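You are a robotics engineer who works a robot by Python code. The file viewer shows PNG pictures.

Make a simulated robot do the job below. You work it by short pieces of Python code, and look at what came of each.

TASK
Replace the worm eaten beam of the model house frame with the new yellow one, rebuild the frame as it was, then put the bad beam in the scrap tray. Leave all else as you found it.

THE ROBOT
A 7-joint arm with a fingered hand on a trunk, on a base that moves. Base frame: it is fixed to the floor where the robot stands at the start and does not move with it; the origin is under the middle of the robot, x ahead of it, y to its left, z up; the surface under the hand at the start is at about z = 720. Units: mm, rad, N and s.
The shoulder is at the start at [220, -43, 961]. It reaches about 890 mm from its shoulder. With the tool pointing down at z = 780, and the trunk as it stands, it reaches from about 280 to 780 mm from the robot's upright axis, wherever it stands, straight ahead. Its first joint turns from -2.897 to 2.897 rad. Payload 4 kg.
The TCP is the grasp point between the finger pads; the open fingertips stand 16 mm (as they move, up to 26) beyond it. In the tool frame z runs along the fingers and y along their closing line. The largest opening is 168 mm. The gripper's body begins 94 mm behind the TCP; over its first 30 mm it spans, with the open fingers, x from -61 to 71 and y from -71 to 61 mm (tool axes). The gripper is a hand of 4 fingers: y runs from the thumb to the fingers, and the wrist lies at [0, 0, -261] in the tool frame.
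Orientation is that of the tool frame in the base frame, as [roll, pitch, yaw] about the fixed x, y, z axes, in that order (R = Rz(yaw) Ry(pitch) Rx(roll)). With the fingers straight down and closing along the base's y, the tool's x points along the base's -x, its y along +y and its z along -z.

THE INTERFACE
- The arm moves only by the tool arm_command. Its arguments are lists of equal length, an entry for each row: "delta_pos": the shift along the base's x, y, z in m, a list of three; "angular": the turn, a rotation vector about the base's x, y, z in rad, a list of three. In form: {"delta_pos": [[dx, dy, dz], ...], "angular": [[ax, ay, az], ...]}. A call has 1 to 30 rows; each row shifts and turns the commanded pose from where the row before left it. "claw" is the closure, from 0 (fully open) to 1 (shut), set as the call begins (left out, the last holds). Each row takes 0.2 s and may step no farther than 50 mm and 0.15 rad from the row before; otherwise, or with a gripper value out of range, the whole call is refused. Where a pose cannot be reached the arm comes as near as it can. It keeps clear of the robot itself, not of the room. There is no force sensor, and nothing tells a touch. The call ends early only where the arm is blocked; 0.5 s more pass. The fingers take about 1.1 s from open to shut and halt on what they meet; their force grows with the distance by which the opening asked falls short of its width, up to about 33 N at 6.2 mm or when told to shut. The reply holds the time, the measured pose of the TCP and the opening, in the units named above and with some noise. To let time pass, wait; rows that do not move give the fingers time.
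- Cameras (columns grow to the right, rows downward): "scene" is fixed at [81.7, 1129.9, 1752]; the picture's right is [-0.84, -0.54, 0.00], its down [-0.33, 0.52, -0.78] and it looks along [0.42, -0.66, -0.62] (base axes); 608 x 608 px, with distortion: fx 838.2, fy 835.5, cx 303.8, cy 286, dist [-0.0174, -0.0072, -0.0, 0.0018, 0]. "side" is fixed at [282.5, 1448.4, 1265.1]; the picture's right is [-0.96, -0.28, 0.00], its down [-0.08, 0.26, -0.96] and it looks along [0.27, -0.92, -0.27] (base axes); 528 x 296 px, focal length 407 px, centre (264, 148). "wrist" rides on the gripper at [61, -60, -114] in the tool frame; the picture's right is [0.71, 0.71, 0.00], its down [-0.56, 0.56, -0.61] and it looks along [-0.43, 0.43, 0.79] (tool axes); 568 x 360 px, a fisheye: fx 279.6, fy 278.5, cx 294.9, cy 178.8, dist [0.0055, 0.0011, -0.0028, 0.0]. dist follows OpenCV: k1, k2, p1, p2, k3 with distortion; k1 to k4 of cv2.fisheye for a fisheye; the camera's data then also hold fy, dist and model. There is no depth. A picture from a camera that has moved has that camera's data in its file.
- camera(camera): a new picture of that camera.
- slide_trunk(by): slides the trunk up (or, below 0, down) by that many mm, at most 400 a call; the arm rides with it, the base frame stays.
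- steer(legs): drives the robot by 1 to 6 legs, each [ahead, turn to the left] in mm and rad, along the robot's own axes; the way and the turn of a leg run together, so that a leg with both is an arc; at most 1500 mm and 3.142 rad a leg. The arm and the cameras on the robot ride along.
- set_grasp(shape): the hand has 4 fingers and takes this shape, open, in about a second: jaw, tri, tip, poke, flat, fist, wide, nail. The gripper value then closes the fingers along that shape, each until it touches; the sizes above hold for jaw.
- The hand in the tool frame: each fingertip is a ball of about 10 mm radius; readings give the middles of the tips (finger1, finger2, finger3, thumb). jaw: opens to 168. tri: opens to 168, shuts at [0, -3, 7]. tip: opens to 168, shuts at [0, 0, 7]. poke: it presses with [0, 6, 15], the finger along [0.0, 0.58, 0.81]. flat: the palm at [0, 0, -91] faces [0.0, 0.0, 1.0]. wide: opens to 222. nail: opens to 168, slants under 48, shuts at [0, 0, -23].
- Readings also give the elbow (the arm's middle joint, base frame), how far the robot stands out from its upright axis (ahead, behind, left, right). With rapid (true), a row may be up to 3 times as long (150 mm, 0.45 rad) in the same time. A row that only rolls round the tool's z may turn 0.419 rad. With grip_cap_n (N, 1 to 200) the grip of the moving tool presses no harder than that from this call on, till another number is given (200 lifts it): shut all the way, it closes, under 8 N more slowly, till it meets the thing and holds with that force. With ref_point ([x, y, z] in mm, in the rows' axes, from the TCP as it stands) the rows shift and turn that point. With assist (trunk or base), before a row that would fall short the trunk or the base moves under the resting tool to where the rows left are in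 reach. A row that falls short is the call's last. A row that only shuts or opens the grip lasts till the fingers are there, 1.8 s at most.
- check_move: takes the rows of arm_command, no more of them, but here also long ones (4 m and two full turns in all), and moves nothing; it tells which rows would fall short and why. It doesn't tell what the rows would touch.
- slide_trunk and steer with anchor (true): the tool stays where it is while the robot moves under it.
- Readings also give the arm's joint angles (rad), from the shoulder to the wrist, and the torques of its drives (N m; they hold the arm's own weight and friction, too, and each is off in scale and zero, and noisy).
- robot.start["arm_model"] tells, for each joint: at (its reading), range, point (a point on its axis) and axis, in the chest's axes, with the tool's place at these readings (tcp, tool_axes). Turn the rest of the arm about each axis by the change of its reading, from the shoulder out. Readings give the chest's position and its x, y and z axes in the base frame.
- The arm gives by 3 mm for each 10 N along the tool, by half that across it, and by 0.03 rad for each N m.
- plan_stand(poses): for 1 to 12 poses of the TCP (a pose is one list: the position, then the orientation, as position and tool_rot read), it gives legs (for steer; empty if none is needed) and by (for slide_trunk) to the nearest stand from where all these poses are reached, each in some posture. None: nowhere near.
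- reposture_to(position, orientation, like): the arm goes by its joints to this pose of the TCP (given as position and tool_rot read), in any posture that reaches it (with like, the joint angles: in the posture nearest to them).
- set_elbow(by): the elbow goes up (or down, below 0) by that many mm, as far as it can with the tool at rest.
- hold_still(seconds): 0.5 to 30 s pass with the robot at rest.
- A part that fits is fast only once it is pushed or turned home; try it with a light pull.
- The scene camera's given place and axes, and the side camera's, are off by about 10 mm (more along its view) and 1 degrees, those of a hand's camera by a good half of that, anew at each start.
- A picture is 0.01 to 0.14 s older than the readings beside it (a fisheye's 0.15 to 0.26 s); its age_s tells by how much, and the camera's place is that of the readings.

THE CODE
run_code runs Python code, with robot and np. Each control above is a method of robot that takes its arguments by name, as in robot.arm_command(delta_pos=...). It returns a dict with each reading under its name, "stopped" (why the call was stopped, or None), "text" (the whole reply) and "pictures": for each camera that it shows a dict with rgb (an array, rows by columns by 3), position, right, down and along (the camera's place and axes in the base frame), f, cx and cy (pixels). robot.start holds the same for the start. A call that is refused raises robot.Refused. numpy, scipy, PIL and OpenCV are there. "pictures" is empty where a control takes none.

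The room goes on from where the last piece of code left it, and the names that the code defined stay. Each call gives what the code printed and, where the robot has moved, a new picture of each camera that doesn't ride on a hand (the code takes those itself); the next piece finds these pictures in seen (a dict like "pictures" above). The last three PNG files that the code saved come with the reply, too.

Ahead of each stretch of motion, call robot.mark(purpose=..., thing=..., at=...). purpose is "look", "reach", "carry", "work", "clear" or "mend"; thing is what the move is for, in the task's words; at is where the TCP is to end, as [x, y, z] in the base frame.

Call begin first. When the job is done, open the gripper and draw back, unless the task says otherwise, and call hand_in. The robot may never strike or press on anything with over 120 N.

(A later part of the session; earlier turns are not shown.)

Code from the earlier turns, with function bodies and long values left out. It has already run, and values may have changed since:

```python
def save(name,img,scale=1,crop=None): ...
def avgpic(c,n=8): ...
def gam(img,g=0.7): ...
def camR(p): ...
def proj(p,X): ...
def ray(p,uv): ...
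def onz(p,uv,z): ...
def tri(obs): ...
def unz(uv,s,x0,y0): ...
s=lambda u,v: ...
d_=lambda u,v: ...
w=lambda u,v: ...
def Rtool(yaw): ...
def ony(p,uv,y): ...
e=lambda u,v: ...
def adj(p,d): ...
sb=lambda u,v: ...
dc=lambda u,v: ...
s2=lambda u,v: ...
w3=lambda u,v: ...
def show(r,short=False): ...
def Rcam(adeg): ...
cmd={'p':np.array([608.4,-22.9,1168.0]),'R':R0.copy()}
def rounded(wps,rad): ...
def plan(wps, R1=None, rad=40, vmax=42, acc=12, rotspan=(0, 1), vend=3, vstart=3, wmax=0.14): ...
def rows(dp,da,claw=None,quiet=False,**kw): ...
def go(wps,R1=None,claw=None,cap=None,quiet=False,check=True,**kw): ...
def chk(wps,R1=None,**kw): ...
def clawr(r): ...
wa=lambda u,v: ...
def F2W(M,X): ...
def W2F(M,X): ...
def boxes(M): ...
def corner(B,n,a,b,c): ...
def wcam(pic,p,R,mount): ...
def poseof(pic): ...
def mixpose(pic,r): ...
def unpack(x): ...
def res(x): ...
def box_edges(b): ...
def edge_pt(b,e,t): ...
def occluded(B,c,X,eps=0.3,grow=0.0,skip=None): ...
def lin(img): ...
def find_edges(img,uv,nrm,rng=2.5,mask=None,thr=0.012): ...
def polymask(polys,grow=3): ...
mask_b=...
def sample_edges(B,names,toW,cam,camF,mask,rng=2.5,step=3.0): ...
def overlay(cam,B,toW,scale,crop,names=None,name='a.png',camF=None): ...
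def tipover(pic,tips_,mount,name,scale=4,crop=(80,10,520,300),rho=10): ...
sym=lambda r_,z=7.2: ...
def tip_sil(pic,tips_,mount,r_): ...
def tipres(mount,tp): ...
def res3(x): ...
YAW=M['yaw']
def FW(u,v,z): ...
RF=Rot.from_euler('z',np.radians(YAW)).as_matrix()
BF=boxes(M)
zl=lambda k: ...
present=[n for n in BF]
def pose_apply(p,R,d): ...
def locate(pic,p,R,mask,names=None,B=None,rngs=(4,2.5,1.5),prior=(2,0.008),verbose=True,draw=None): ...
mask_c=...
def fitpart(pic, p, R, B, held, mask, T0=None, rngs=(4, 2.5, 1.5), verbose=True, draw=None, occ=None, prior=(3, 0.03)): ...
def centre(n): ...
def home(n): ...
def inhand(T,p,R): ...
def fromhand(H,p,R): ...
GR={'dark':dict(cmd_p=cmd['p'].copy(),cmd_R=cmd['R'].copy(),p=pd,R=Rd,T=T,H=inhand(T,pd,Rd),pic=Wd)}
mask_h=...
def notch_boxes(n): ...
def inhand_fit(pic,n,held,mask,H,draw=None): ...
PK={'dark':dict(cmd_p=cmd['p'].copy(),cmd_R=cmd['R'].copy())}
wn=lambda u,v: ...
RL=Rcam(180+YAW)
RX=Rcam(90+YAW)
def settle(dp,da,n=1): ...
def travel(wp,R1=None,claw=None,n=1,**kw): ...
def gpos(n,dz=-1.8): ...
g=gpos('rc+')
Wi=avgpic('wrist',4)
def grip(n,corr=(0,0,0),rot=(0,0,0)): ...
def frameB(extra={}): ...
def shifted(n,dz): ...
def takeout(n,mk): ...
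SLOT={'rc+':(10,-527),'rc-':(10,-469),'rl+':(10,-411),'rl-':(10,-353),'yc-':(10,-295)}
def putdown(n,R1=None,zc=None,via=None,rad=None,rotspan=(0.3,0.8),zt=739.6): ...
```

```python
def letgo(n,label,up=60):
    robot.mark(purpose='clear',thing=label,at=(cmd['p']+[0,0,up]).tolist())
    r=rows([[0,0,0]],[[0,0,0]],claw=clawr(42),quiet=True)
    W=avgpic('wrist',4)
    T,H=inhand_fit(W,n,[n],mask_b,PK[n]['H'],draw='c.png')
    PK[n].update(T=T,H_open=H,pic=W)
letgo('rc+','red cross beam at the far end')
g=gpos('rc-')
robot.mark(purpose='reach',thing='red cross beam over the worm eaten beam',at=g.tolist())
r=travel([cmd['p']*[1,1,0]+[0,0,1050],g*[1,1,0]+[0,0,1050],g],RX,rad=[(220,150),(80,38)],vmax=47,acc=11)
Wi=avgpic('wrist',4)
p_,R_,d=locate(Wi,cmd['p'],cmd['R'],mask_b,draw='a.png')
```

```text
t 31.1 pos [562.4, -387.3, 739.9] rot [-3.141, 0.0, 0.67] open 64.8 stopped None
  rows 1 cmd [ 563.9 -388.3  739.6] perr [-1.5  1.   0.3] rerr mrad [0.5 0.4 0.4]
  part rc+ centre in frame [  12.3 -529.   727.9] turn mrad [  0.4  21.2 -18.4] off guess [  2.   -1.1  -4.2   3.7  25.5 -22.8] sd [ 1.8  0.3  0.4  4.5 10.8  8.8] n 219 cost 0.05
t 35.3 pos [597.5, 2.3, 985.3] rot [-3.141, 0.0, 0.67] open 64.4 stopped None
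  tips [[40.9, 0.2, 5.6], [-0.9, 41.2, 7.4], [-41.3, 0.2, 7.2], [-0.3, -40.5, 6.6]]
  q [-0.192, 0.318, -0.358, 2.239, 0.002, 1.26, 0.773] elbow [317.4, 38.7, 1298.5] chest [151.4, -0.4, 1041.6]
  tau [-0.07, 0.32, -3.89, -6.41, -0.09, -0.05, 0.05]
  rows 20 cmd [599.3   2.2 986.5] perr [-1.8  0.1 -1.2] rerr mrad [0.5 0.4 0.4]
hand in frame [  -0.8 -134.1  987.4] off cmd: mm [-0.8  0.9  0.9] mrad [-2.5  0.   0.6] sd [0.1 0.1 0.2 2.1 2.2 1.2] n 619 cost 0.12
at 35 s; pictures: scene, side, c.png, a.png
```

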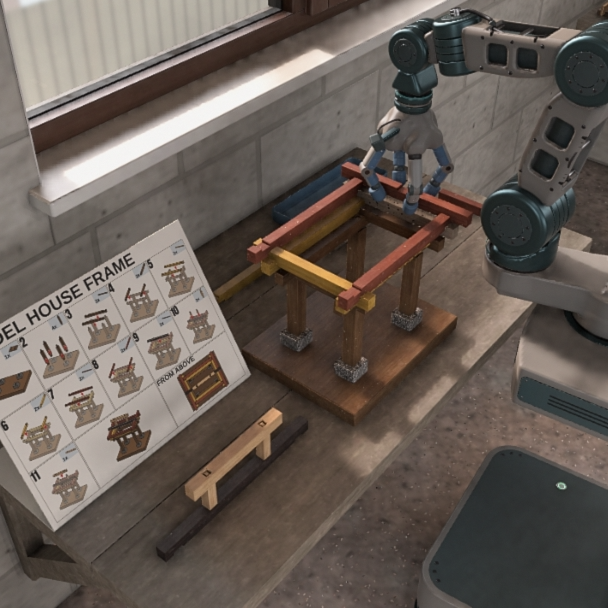

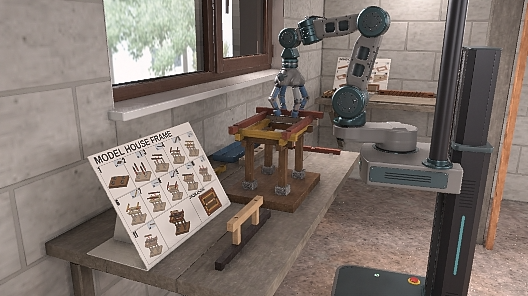

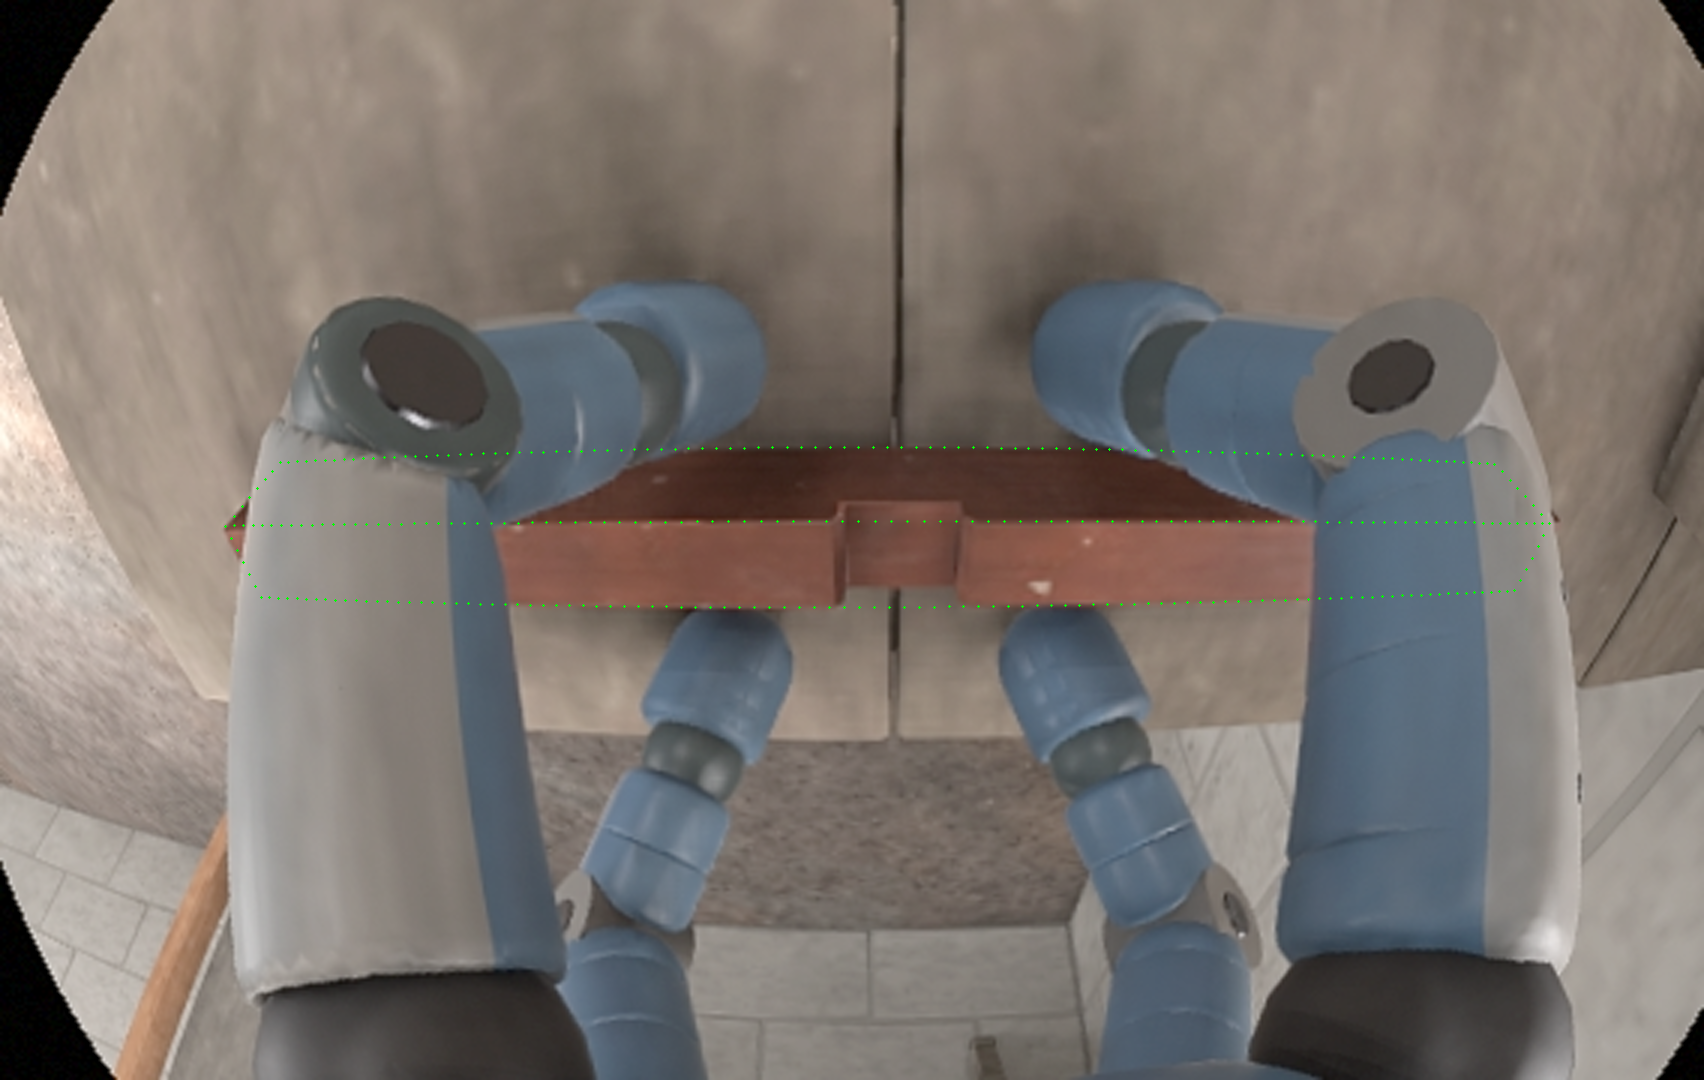

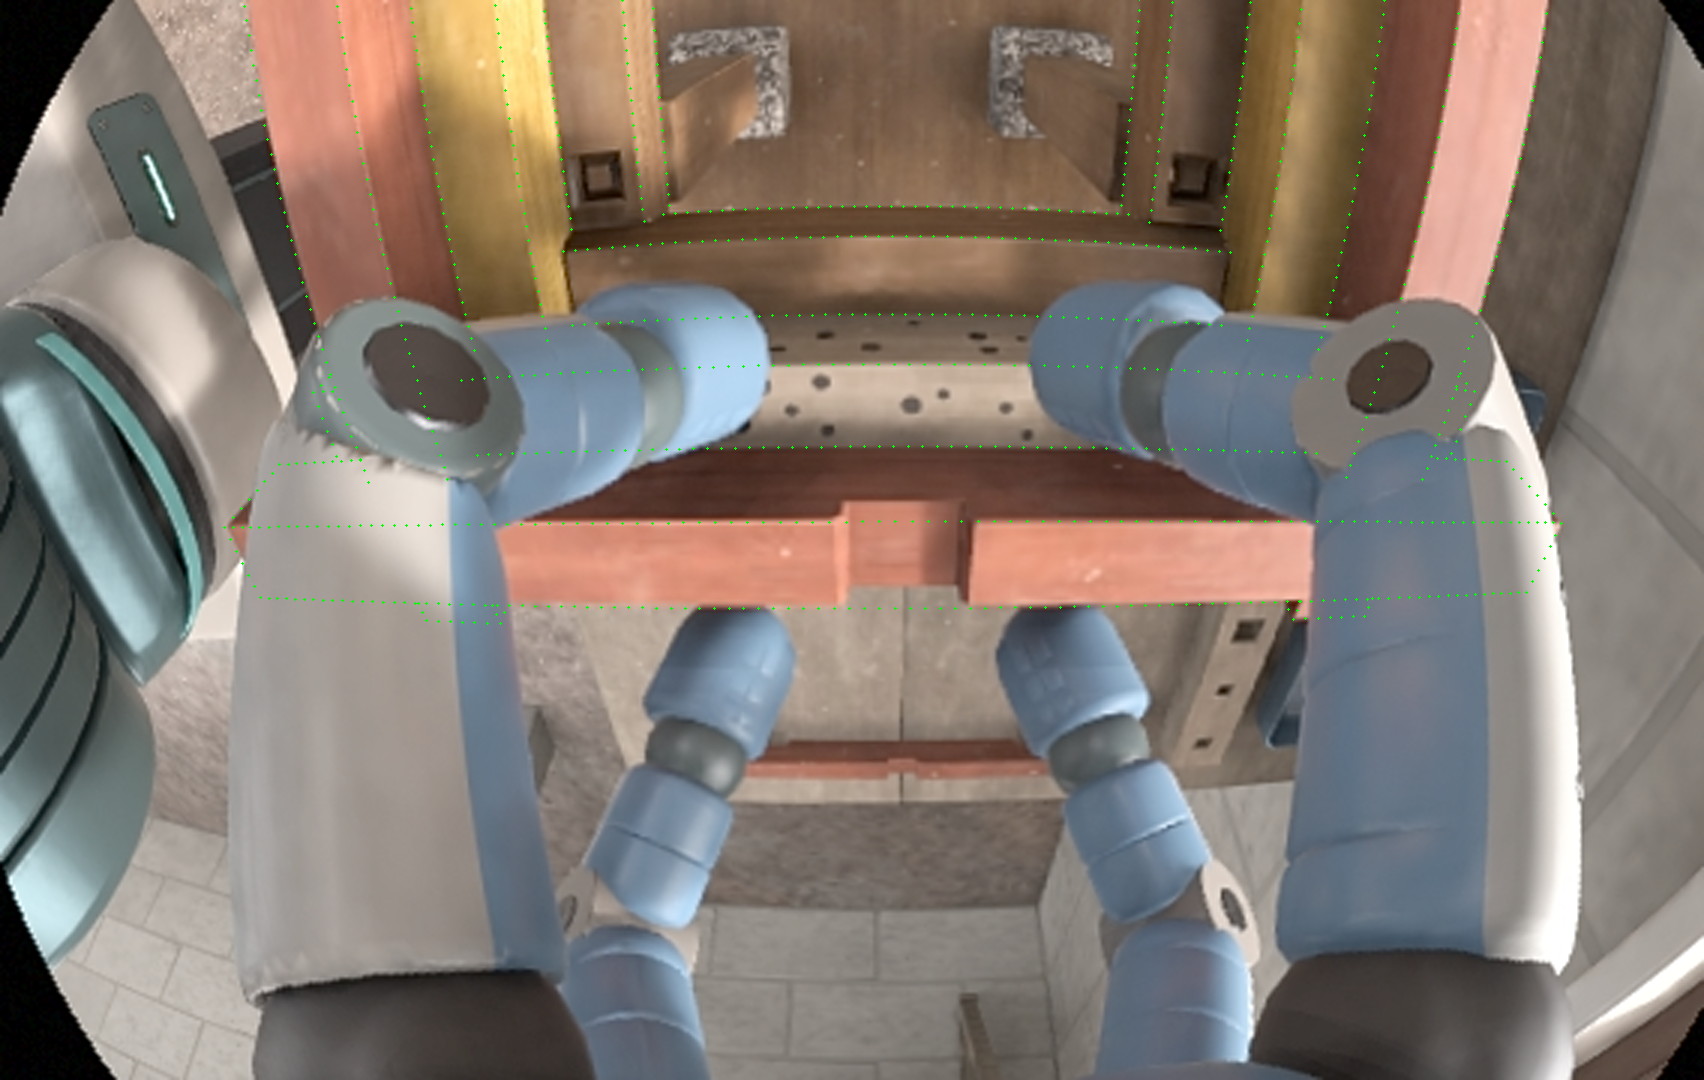

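```python
grip('rc-')
takeout('rc-',dict(purpose='carry',thing='red cross beam over the worm eaten beam',at=FW(*SLOT['rc-'],739).tolist()))
```

```text
t 37.0 pos [597.5, 2.2, 985.8] rot [-3.141, 0.0, 0.67] open 25.5 stopped None
  tips [[23.8, 0.1, 7.7], [0.1, 25.1, 7.4], [-24.6, 0.8, 7.1], [0.0, -23.0, 7.6]]
  q [-0.19, 0.318, -0.36, 2.239, 0.0, 1.262, 0.775] elbow [314.8, 39.1, 1298.2] chest [151.3, -0.4, 1041.6]
  tau [0.04, -0.03, -3.67, -6.51, -0.05, 0.03, -0.02]
  rows 1 cmd [599.3   2.2 986.5] perr [-1.8 -0.  -0.7] rerr mrad [0.5 0.4 0.4]
hand in frame [  -0.8 -133.7  985.6] off cmd: mm [-0.8  1.3 -0.9] mrad [-4.4  1.2 -1.3] sd [0.1 0.1 0.1 1.2 1.  0.5] n 659 cost 0.14
  part rc- centre in frame [  -0.3 -134.9  977.1] turn mrad [-9.3 -2.2  1.7] off guess [-0.3  0.1 -0.2 -9.3 -2.2  1.7] sd [1.  0.1 0.1 5.3 6.5 4.8] n 175 cost 0.11
t 38.4 pos [598.7, 3.3, 1007.4] rot [3.141, -0.002, 0.67] open 24.8 stopped None
  tips [[20.6, 0.0, 6.6], [-0.1, 22.9, 6.2], [-23.1, -0.3, 7.4], [0.0, -21.6, 6.6]]
  q [-0.19, 0.316, -0.372, 2.171, 0.0, 1.34, 0.775] elbow [312.2, 38.7, 1298.1] chest [151.4, -0.4, 1041.6]
  tau [-0.07, -0.1, -3.42, -7.06, 0.1, 0.1, -0.02]
  rows 6 cmd [ 599.3    2.2 1008.5] perr [-0.6  1.1 -1.1] rerr mrad [ 0.8 -1.9  0.4]
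hand in frame [  -0.9 -134.  1006.8] off cmd: mm [-0.9  1.  -1.7] mrad [-1.4 -5.1 -1.3] sd [0.2 0.2 0.2 2.4 2.6 1.2] n 612 cost 0.16
  part rc- centre in frame [   0.1 -135.4  999.2] turn mrad [ -4.1 -16.6   3.7] off guess [ 0.4 -0.2  1.   2.2 -8.2  2.1] sd [0.7 0.1 0.1 4.5 4.5 3.3] n 225 cost 0.11
at 38 s; pictures: scene, side, a.png, b.png
```

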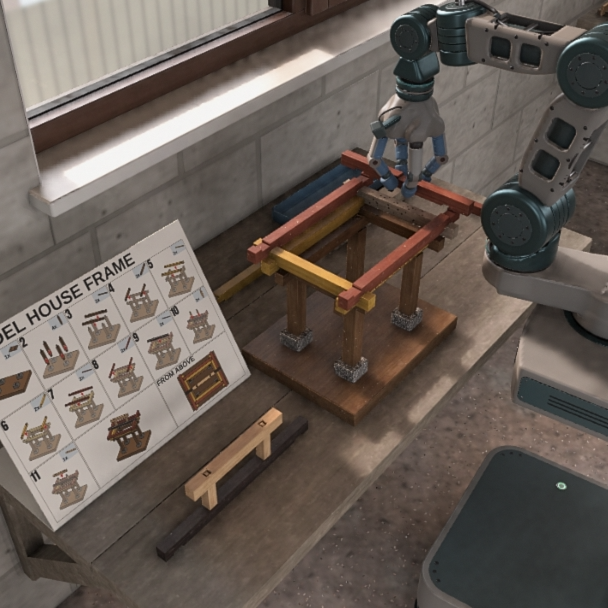

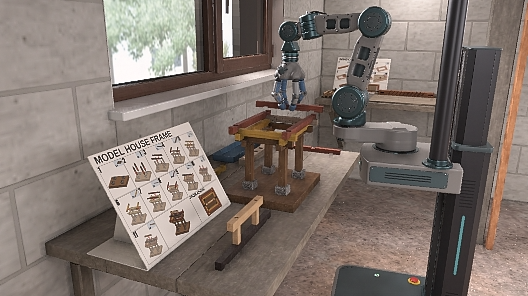

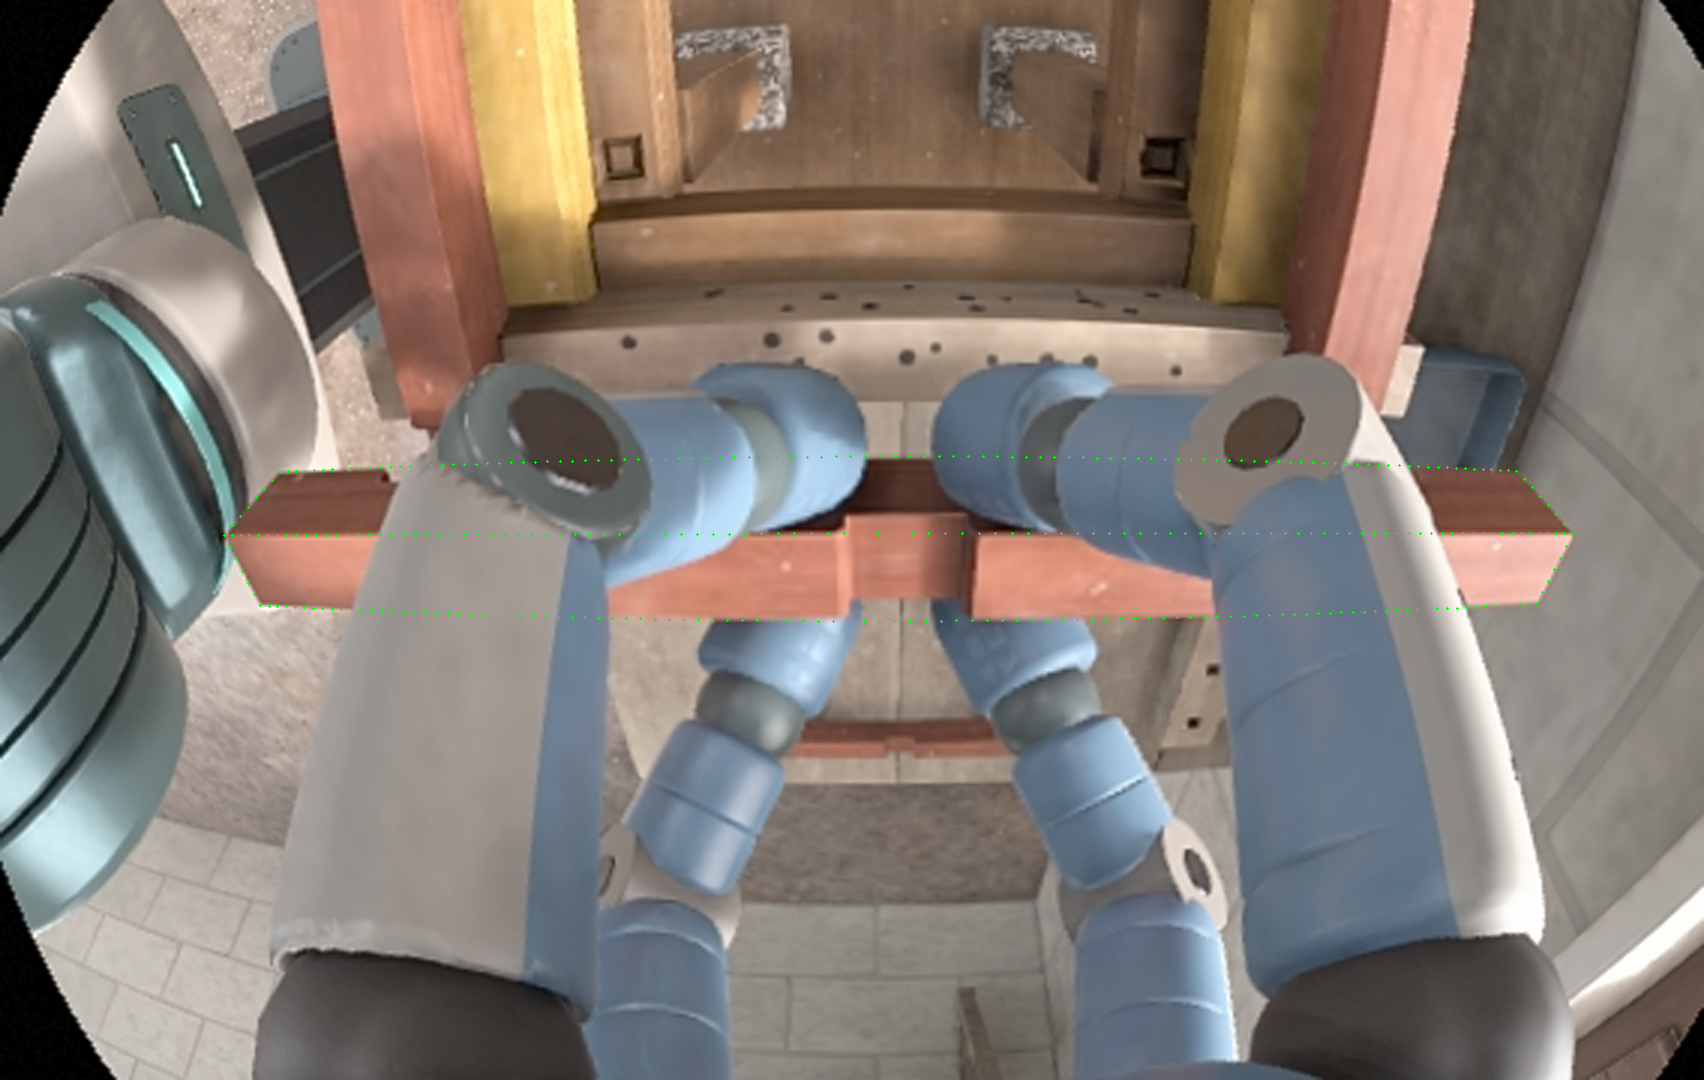

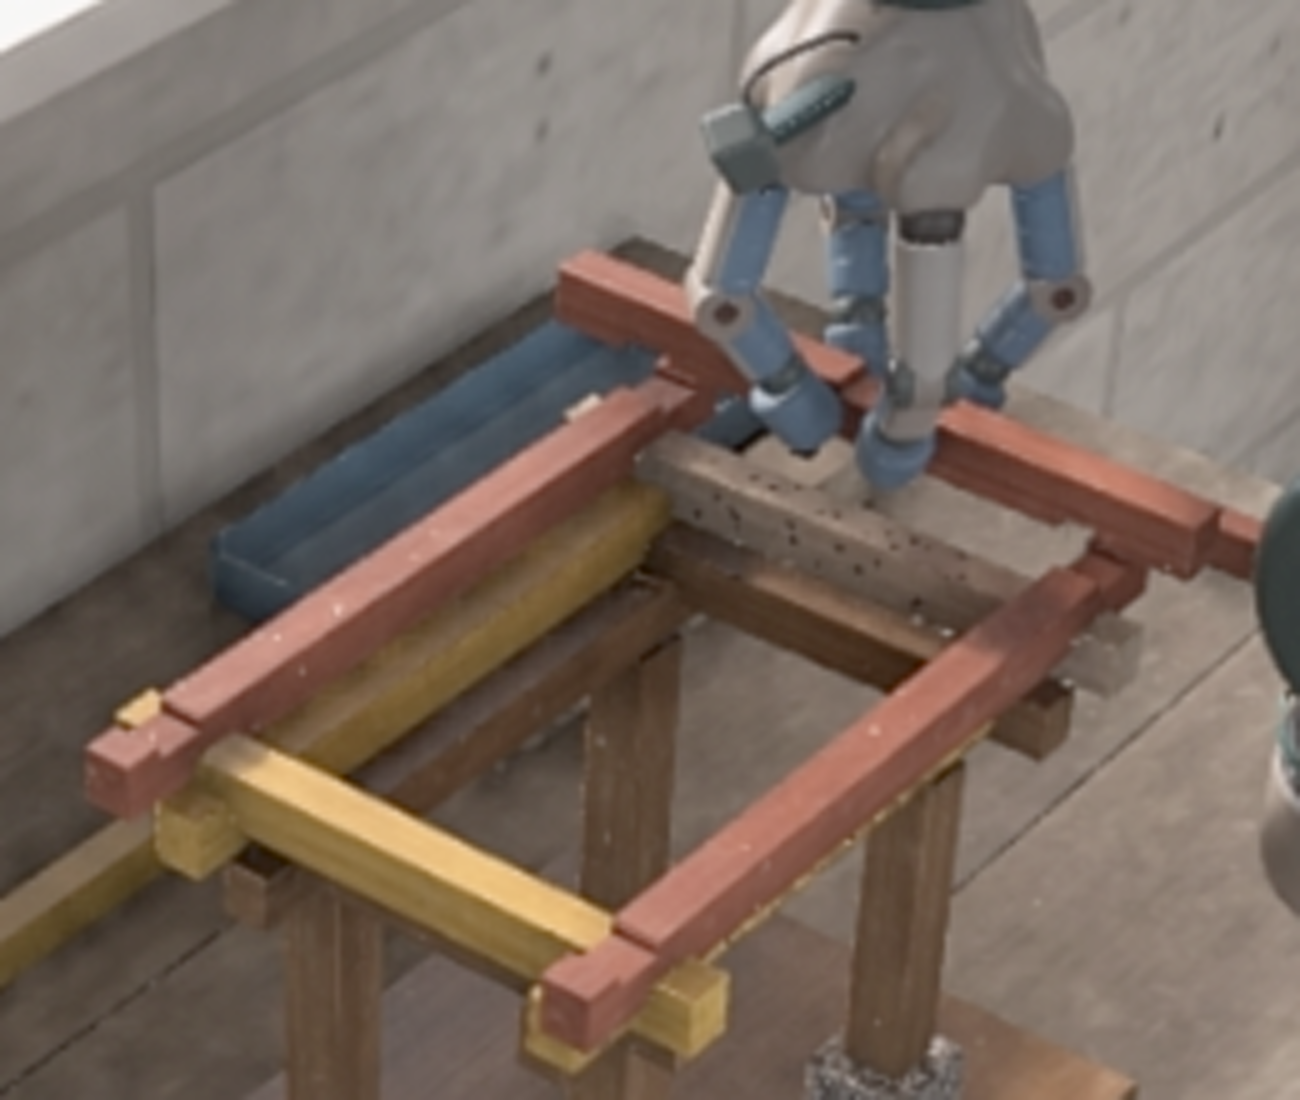

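```python
putdown('rc-',zc=cmd['p'][2]+10,rad=[(10,40),(120,180)],zt=739.0)
```

```text
t 42.7 pos [570.7, -330.6, 738.1] rot [-3.141, 0.0, 0.67] open 24.7 stopped None
  tips [[20.6, 0.0, 6.6], [0.1, 22.0, 6.6], [-23.1, -0.3, 7.4], [0.0, -21.6, 6.6]]
  q [0.49, 0.379, 0.576, 2.115, 0.0, 0.45, 0.031] elbow [472.6, -210.7, 1241.6] chest [151.3, -0.6, 1041.6]
  tau [-0.63, -0.36, -11.44, -3.46, -0.21, 0.02, 0.03]
  rows 19 cmd [ 570.6 -330.7  739. ] perr [ 0.1  0.1 -0.9] rerr mrad [0.5 0.4 0.4]
  part rc- centre in frame [  11.6 -470.3  731.5] turn mrad [  2.9 -10.5   6.3] off guess [0.6 0.1 0.1 5.6 1.1 1.3] sd [0.8 0.1 0.1 4.4 5.2 3.8] n 226 cost 0.07
at 43 s; pictures: scene, side, a.png
```

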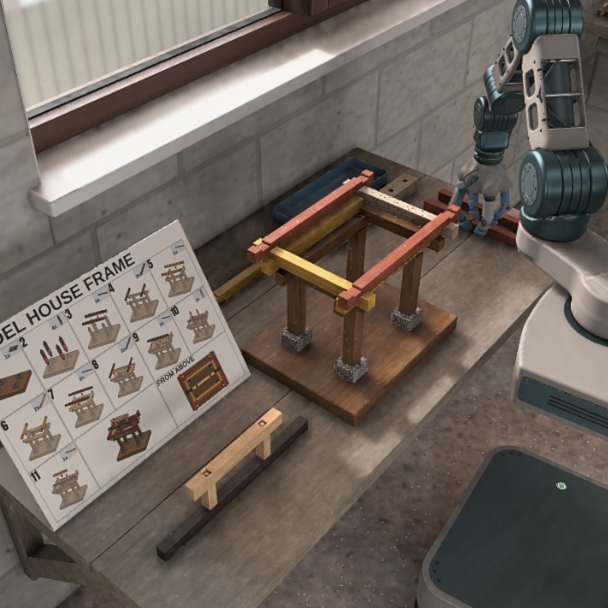

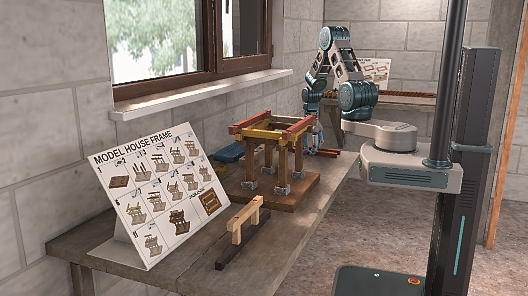

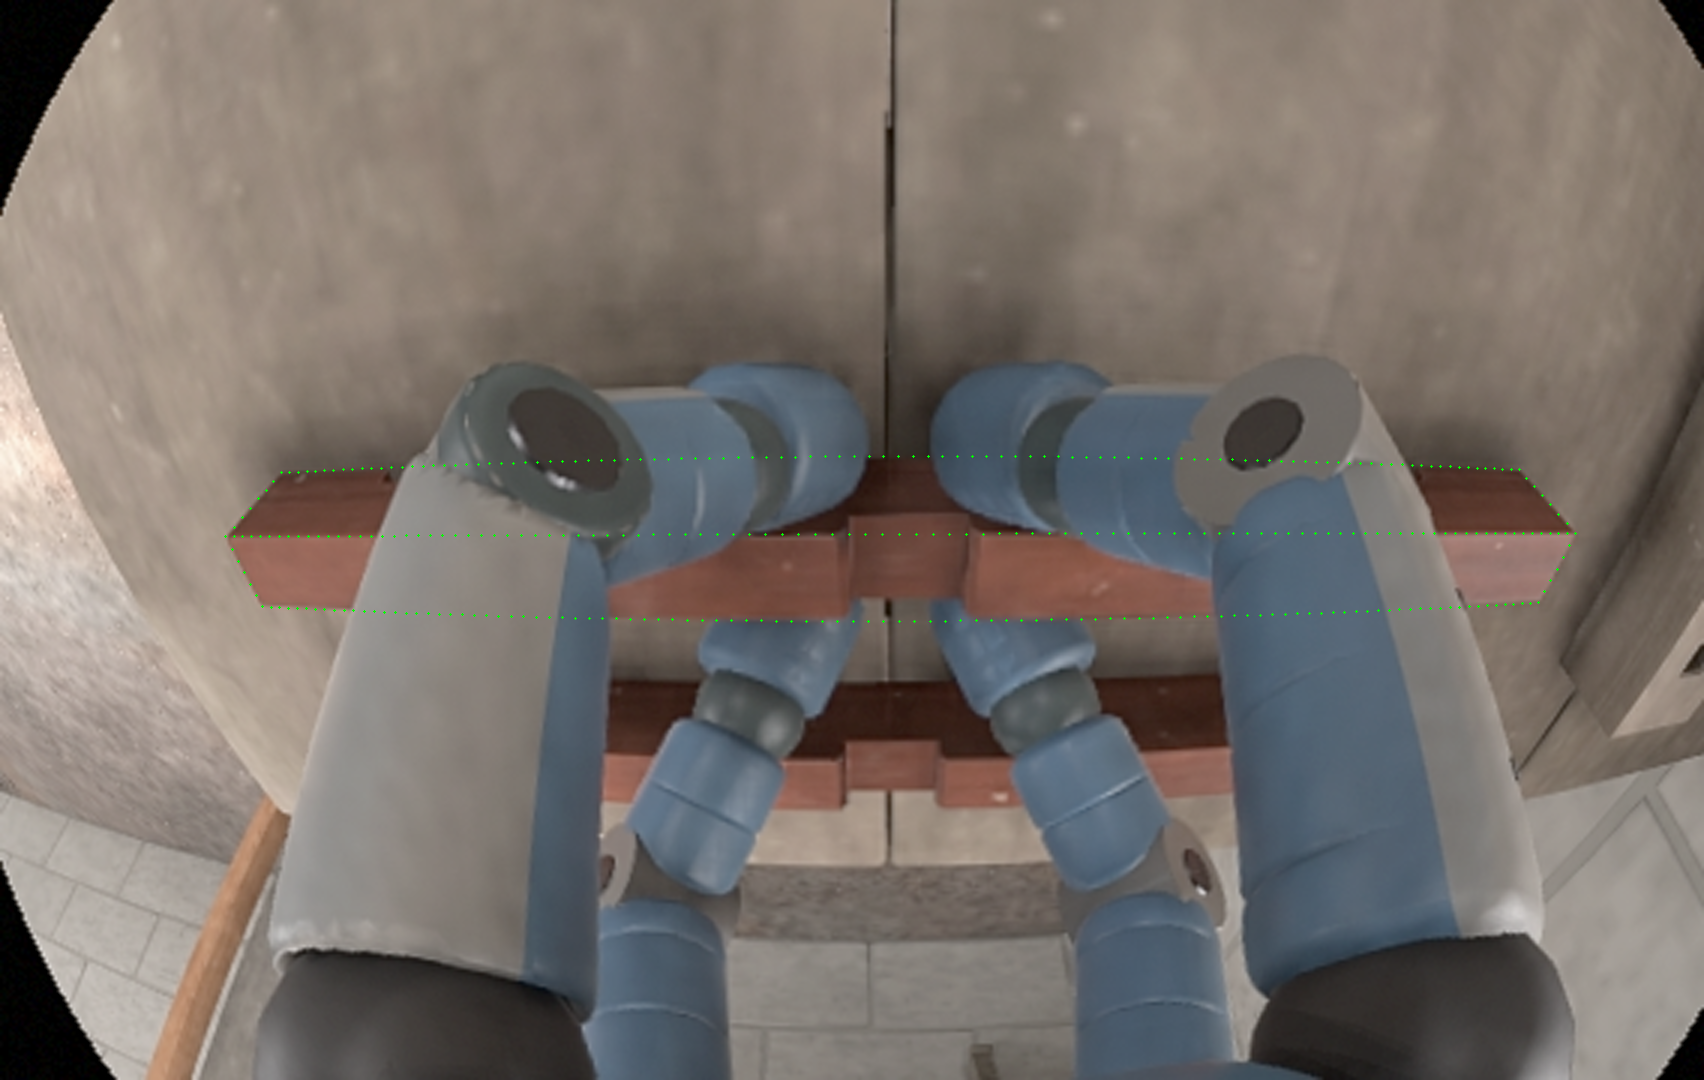

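```python
letgo('rc-','red cross beam')
g=gpos('rl+')
robot.mark(purpose='reach',thing='long red beam on the wall side',at=g.tolist())
r=travel([cmd['p']*[1,1,0]+[0,0,1040],g*[1,1,0]+[0,0,1040],g],RL,rad=[(220,150),(80,40)],vmax=47,acc=11,rotspan=(0.1,0.9))
Wi=avgpic('wrist',4)
p_,R_,d=locate(Wi,cmd['p'],cmd['R'],mask_b,draw='a.png')
```

```text
t 44.6 pos [570.9, -330.3, 737.7] rot [-3.141, 0.0, 0.67] open 56.8 stopped None
  rows 1 cmd [ 570.6 -330.7  739. ] perr [ 0.3  0.4 -1.3] rerr mrad [0.5 0.4 0.4]
  part rc- centre in frame [  12.1 -471.4  728.4] turn mrad [-7.4 22.3 -7.6] off guess [  0.5  -1.1  -3.1 -10.4  32.8 -13.9] sd [ 1.9  0.4  0.5  5.  12.3  9.7] n 221 cost 0.11
t 49.3 pos [704.3, 127.8, 973.0] rot [-3.138, 0.001, 2.238] open 64.2 stopped None
  tips [[41.7, 0.1, 6.6], [0.3, 40.9, 6.0], [-42.2, 0.1, 6.9], [-0.1, -40.8, 5.5]]
  q [-0.154, -0.154, 0.101, 1.819, 0.007, 1.225, -0.368] elbow [433.6, 44.8, 1300.5] chest [151.4, -0.3, 1041.6]
  tau [0.22, 0.02, -9.55, -6.27, -0.07, 0.01, 0.01]
  rows 22 cmd [704.3 125.9 974.5] perr [-0.   1.9 -1.5] rerr mrad [-3.   2.2 -2.4]
hand in frame [ 88.    1.2 975.7] off cmd: mm [-2.   1.2  1.2] mrad [-3.4 -1.1 -2.8] sd [0.1 0.1 0.1 1.  1.2 0.6] n 776 cost 0.1
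at 49 s; pictures: scene, side, c.png, a.png
```

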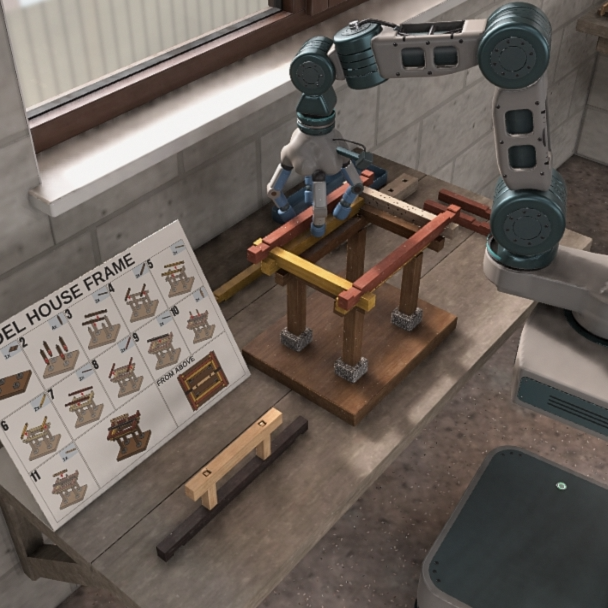

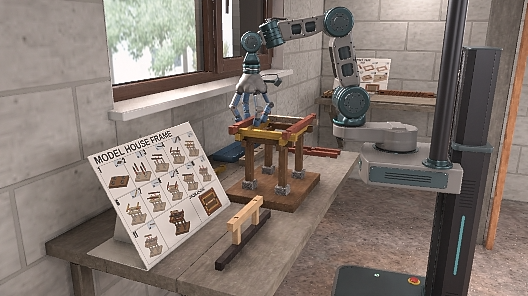

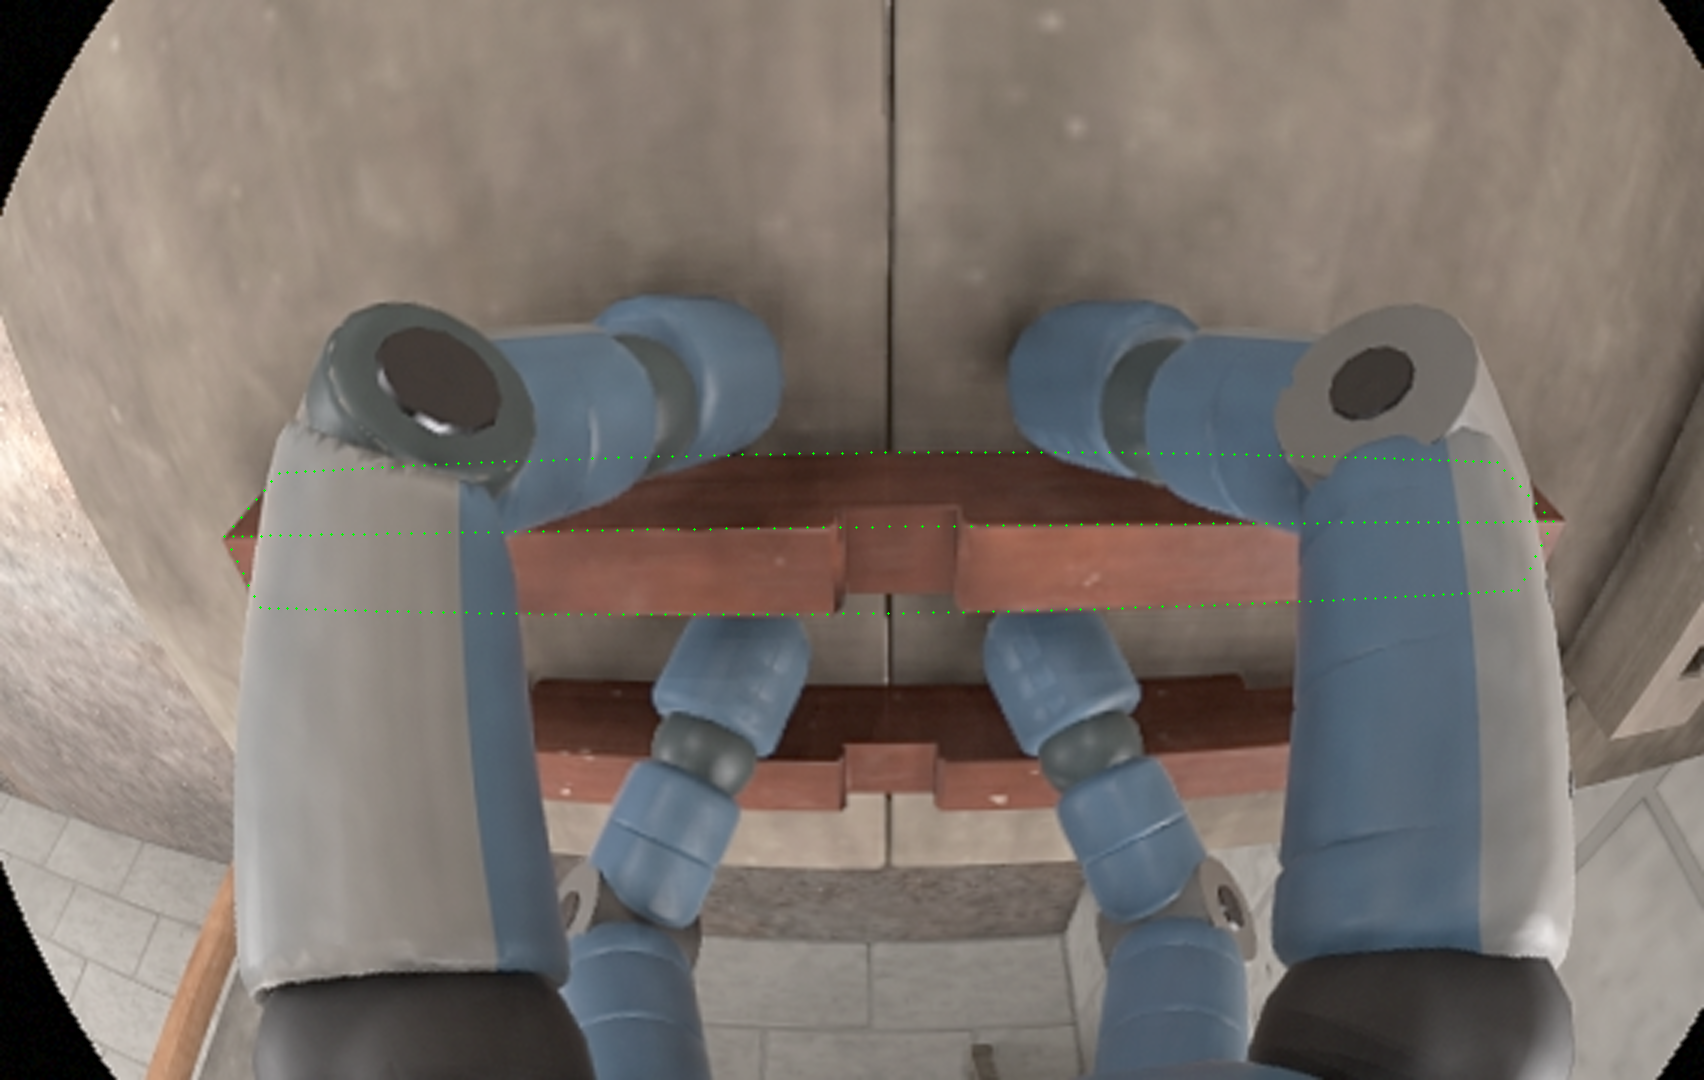

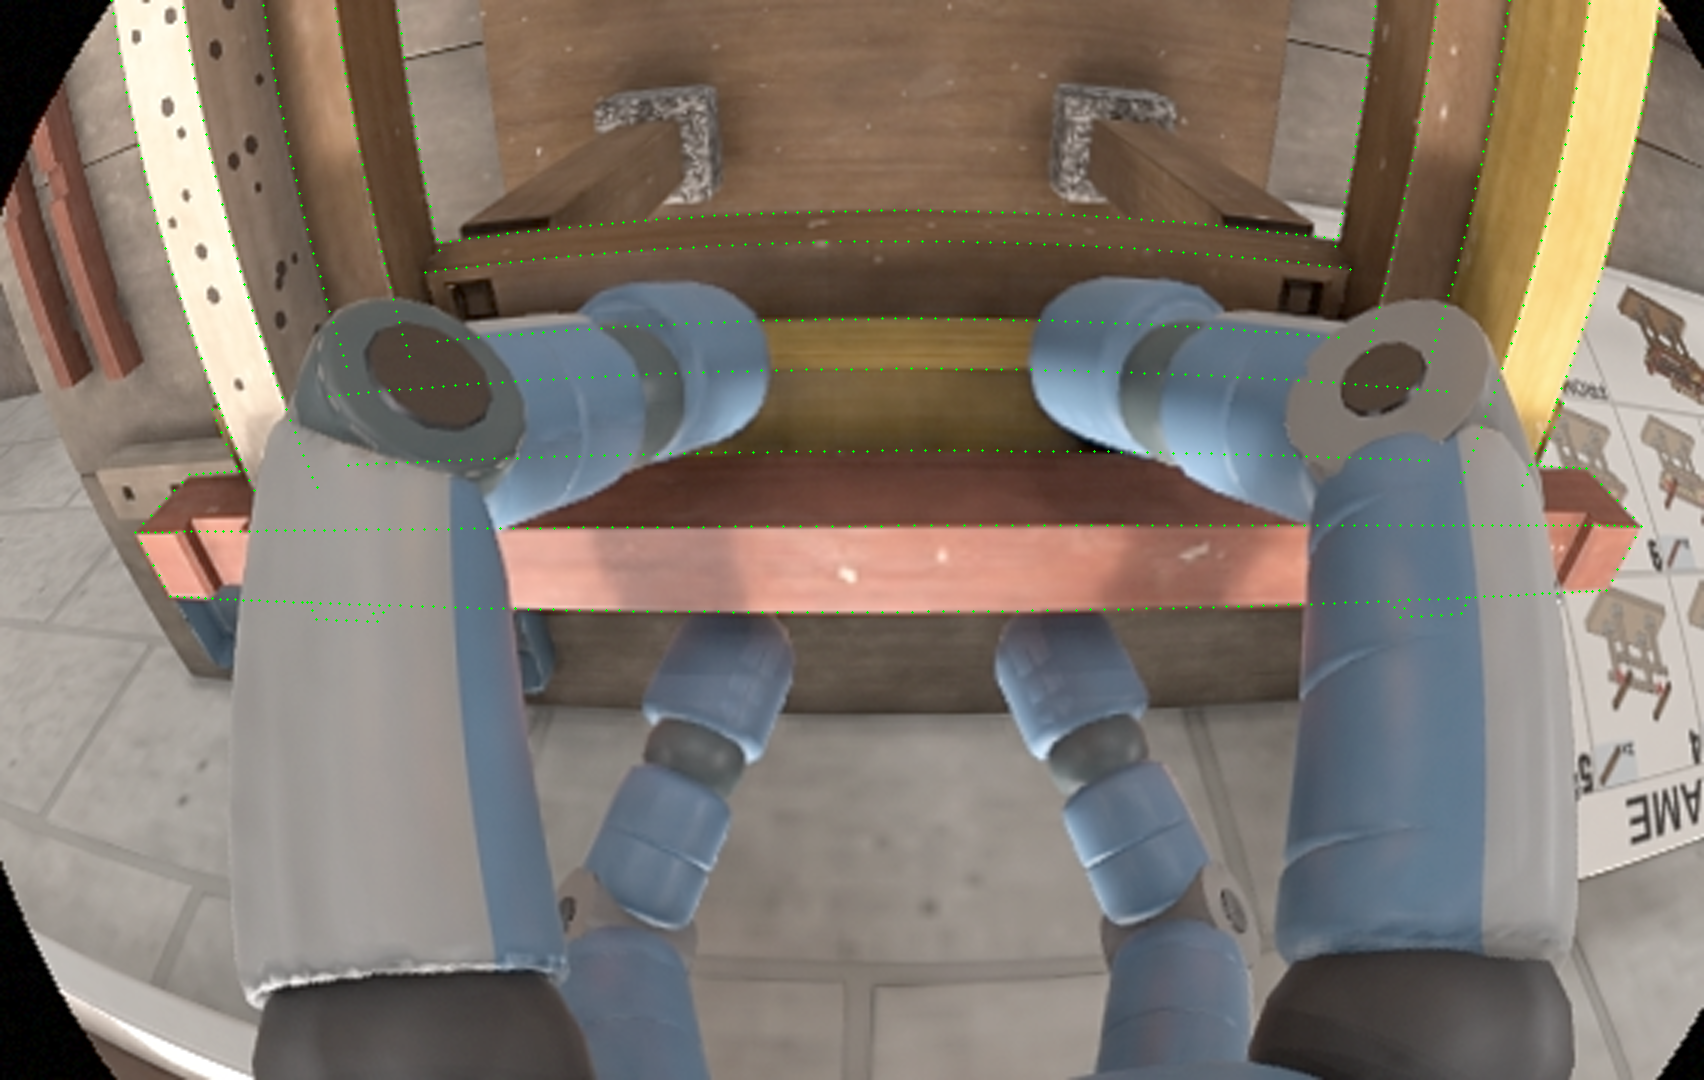

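```python
r=rows([RF@[1.2,-0.5,0]]+[[0,0,0]]*6,[[0,0,0]]*7,claw=1.0,grip_cap_n=14)
takeout('rl+',dict(purpose='carry',thing='long red beam on the wall side',at=FW(*SLOT['rl+'],739).tolist()))
```

```text
t 51.2 pos [704.4, 124.9, 973.9] rot [-3.138, 0.001, 2.238] open 27.7 stopped None
  tips [[23.5, -0.4, 6.9], [-0.3, 23.8, 7.6], [-22.5, -0.5, 5.8], [0.7, -24.1, 7.1]]
  q [-0.15, -0.152, 0.103, 1.813, 0.007, 1.229, -0.372] elbow [436.3, 42.2, 1297.3] chest [151.4, -0.4, 1041.6]
  tau [-0.06, -0.06, -9.09, -6.34, 0.04, -0.01, 0.04]
  rows 7 cmd [705.4 125.3 974.5] perr [-1.  -0.4 -0.6] rerr mrad [-3.   2.2 -2.4]
hand in frame [ 89.6  -0.  974.8] off cmd: mm [-1.6  0.5  0.3] mrad [-1.2 -2.3 -1.8] sd [0.1 0.1 0.1 0.9 1.1 0.5] n 821 cost 0.09
  part rl+ centre in frame [ 90.1  -0.1 965.3] turn mrad [ 0.2 -6.3  0.2] off guess [ 0.1 -0.1  0.   0.2 -6.3  0.2] sd [0.1 1.1 0.1 4.5 4.8 3.3] n 276 cost 0.08
t 52.5 pos [705.0, 126.1, 995.5] rot [-3.138, 0.001, 2.236] open 30.5 stopped None
  tips [[21.9, 0.0, 6.3], [-0.2, 21.0, 6.2], [-22.3, -0.3, 6.4], [-0.9, -23.5, 4.8]]
  q [-0.152, -0.15, 0.091, 1.751, 0.009, 1.302, -0.374] elbow [429.1, 42.6, 1298.4] chest [151.4, -0.4, 1041.6]
  tau [-0.42, 0.03, -8.98, -7.02, 0.06, 0.1, -0.01]
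  rows 6 cmd [705.4 125.3 996.5] perr [-0.4  0.8 -1. ] rerr mrad [-3.   2.2 -4.4]
hand in frame [ 90.3   1.  993.5] off cmd: mm [-0.9  1.5 -3. ] mrad [-3.  -2.4 -1.9] sd [0.1 0.2 0.1 1.6 1.6 0.8] n 730 cost 0.09
  part rl+ centre in frame [ 92.    3.1 983.8] turn mrad [-18.7   4.3  -4.6] off guess [  1.2   2.2  -0.2 -17.1  10.7  -4.7] sd [0.1 0.9 0.2 3.6 4.5 2.7] n 309 cost 0.06
at 53 s; pictures: scene, side, a.png, b.png
```

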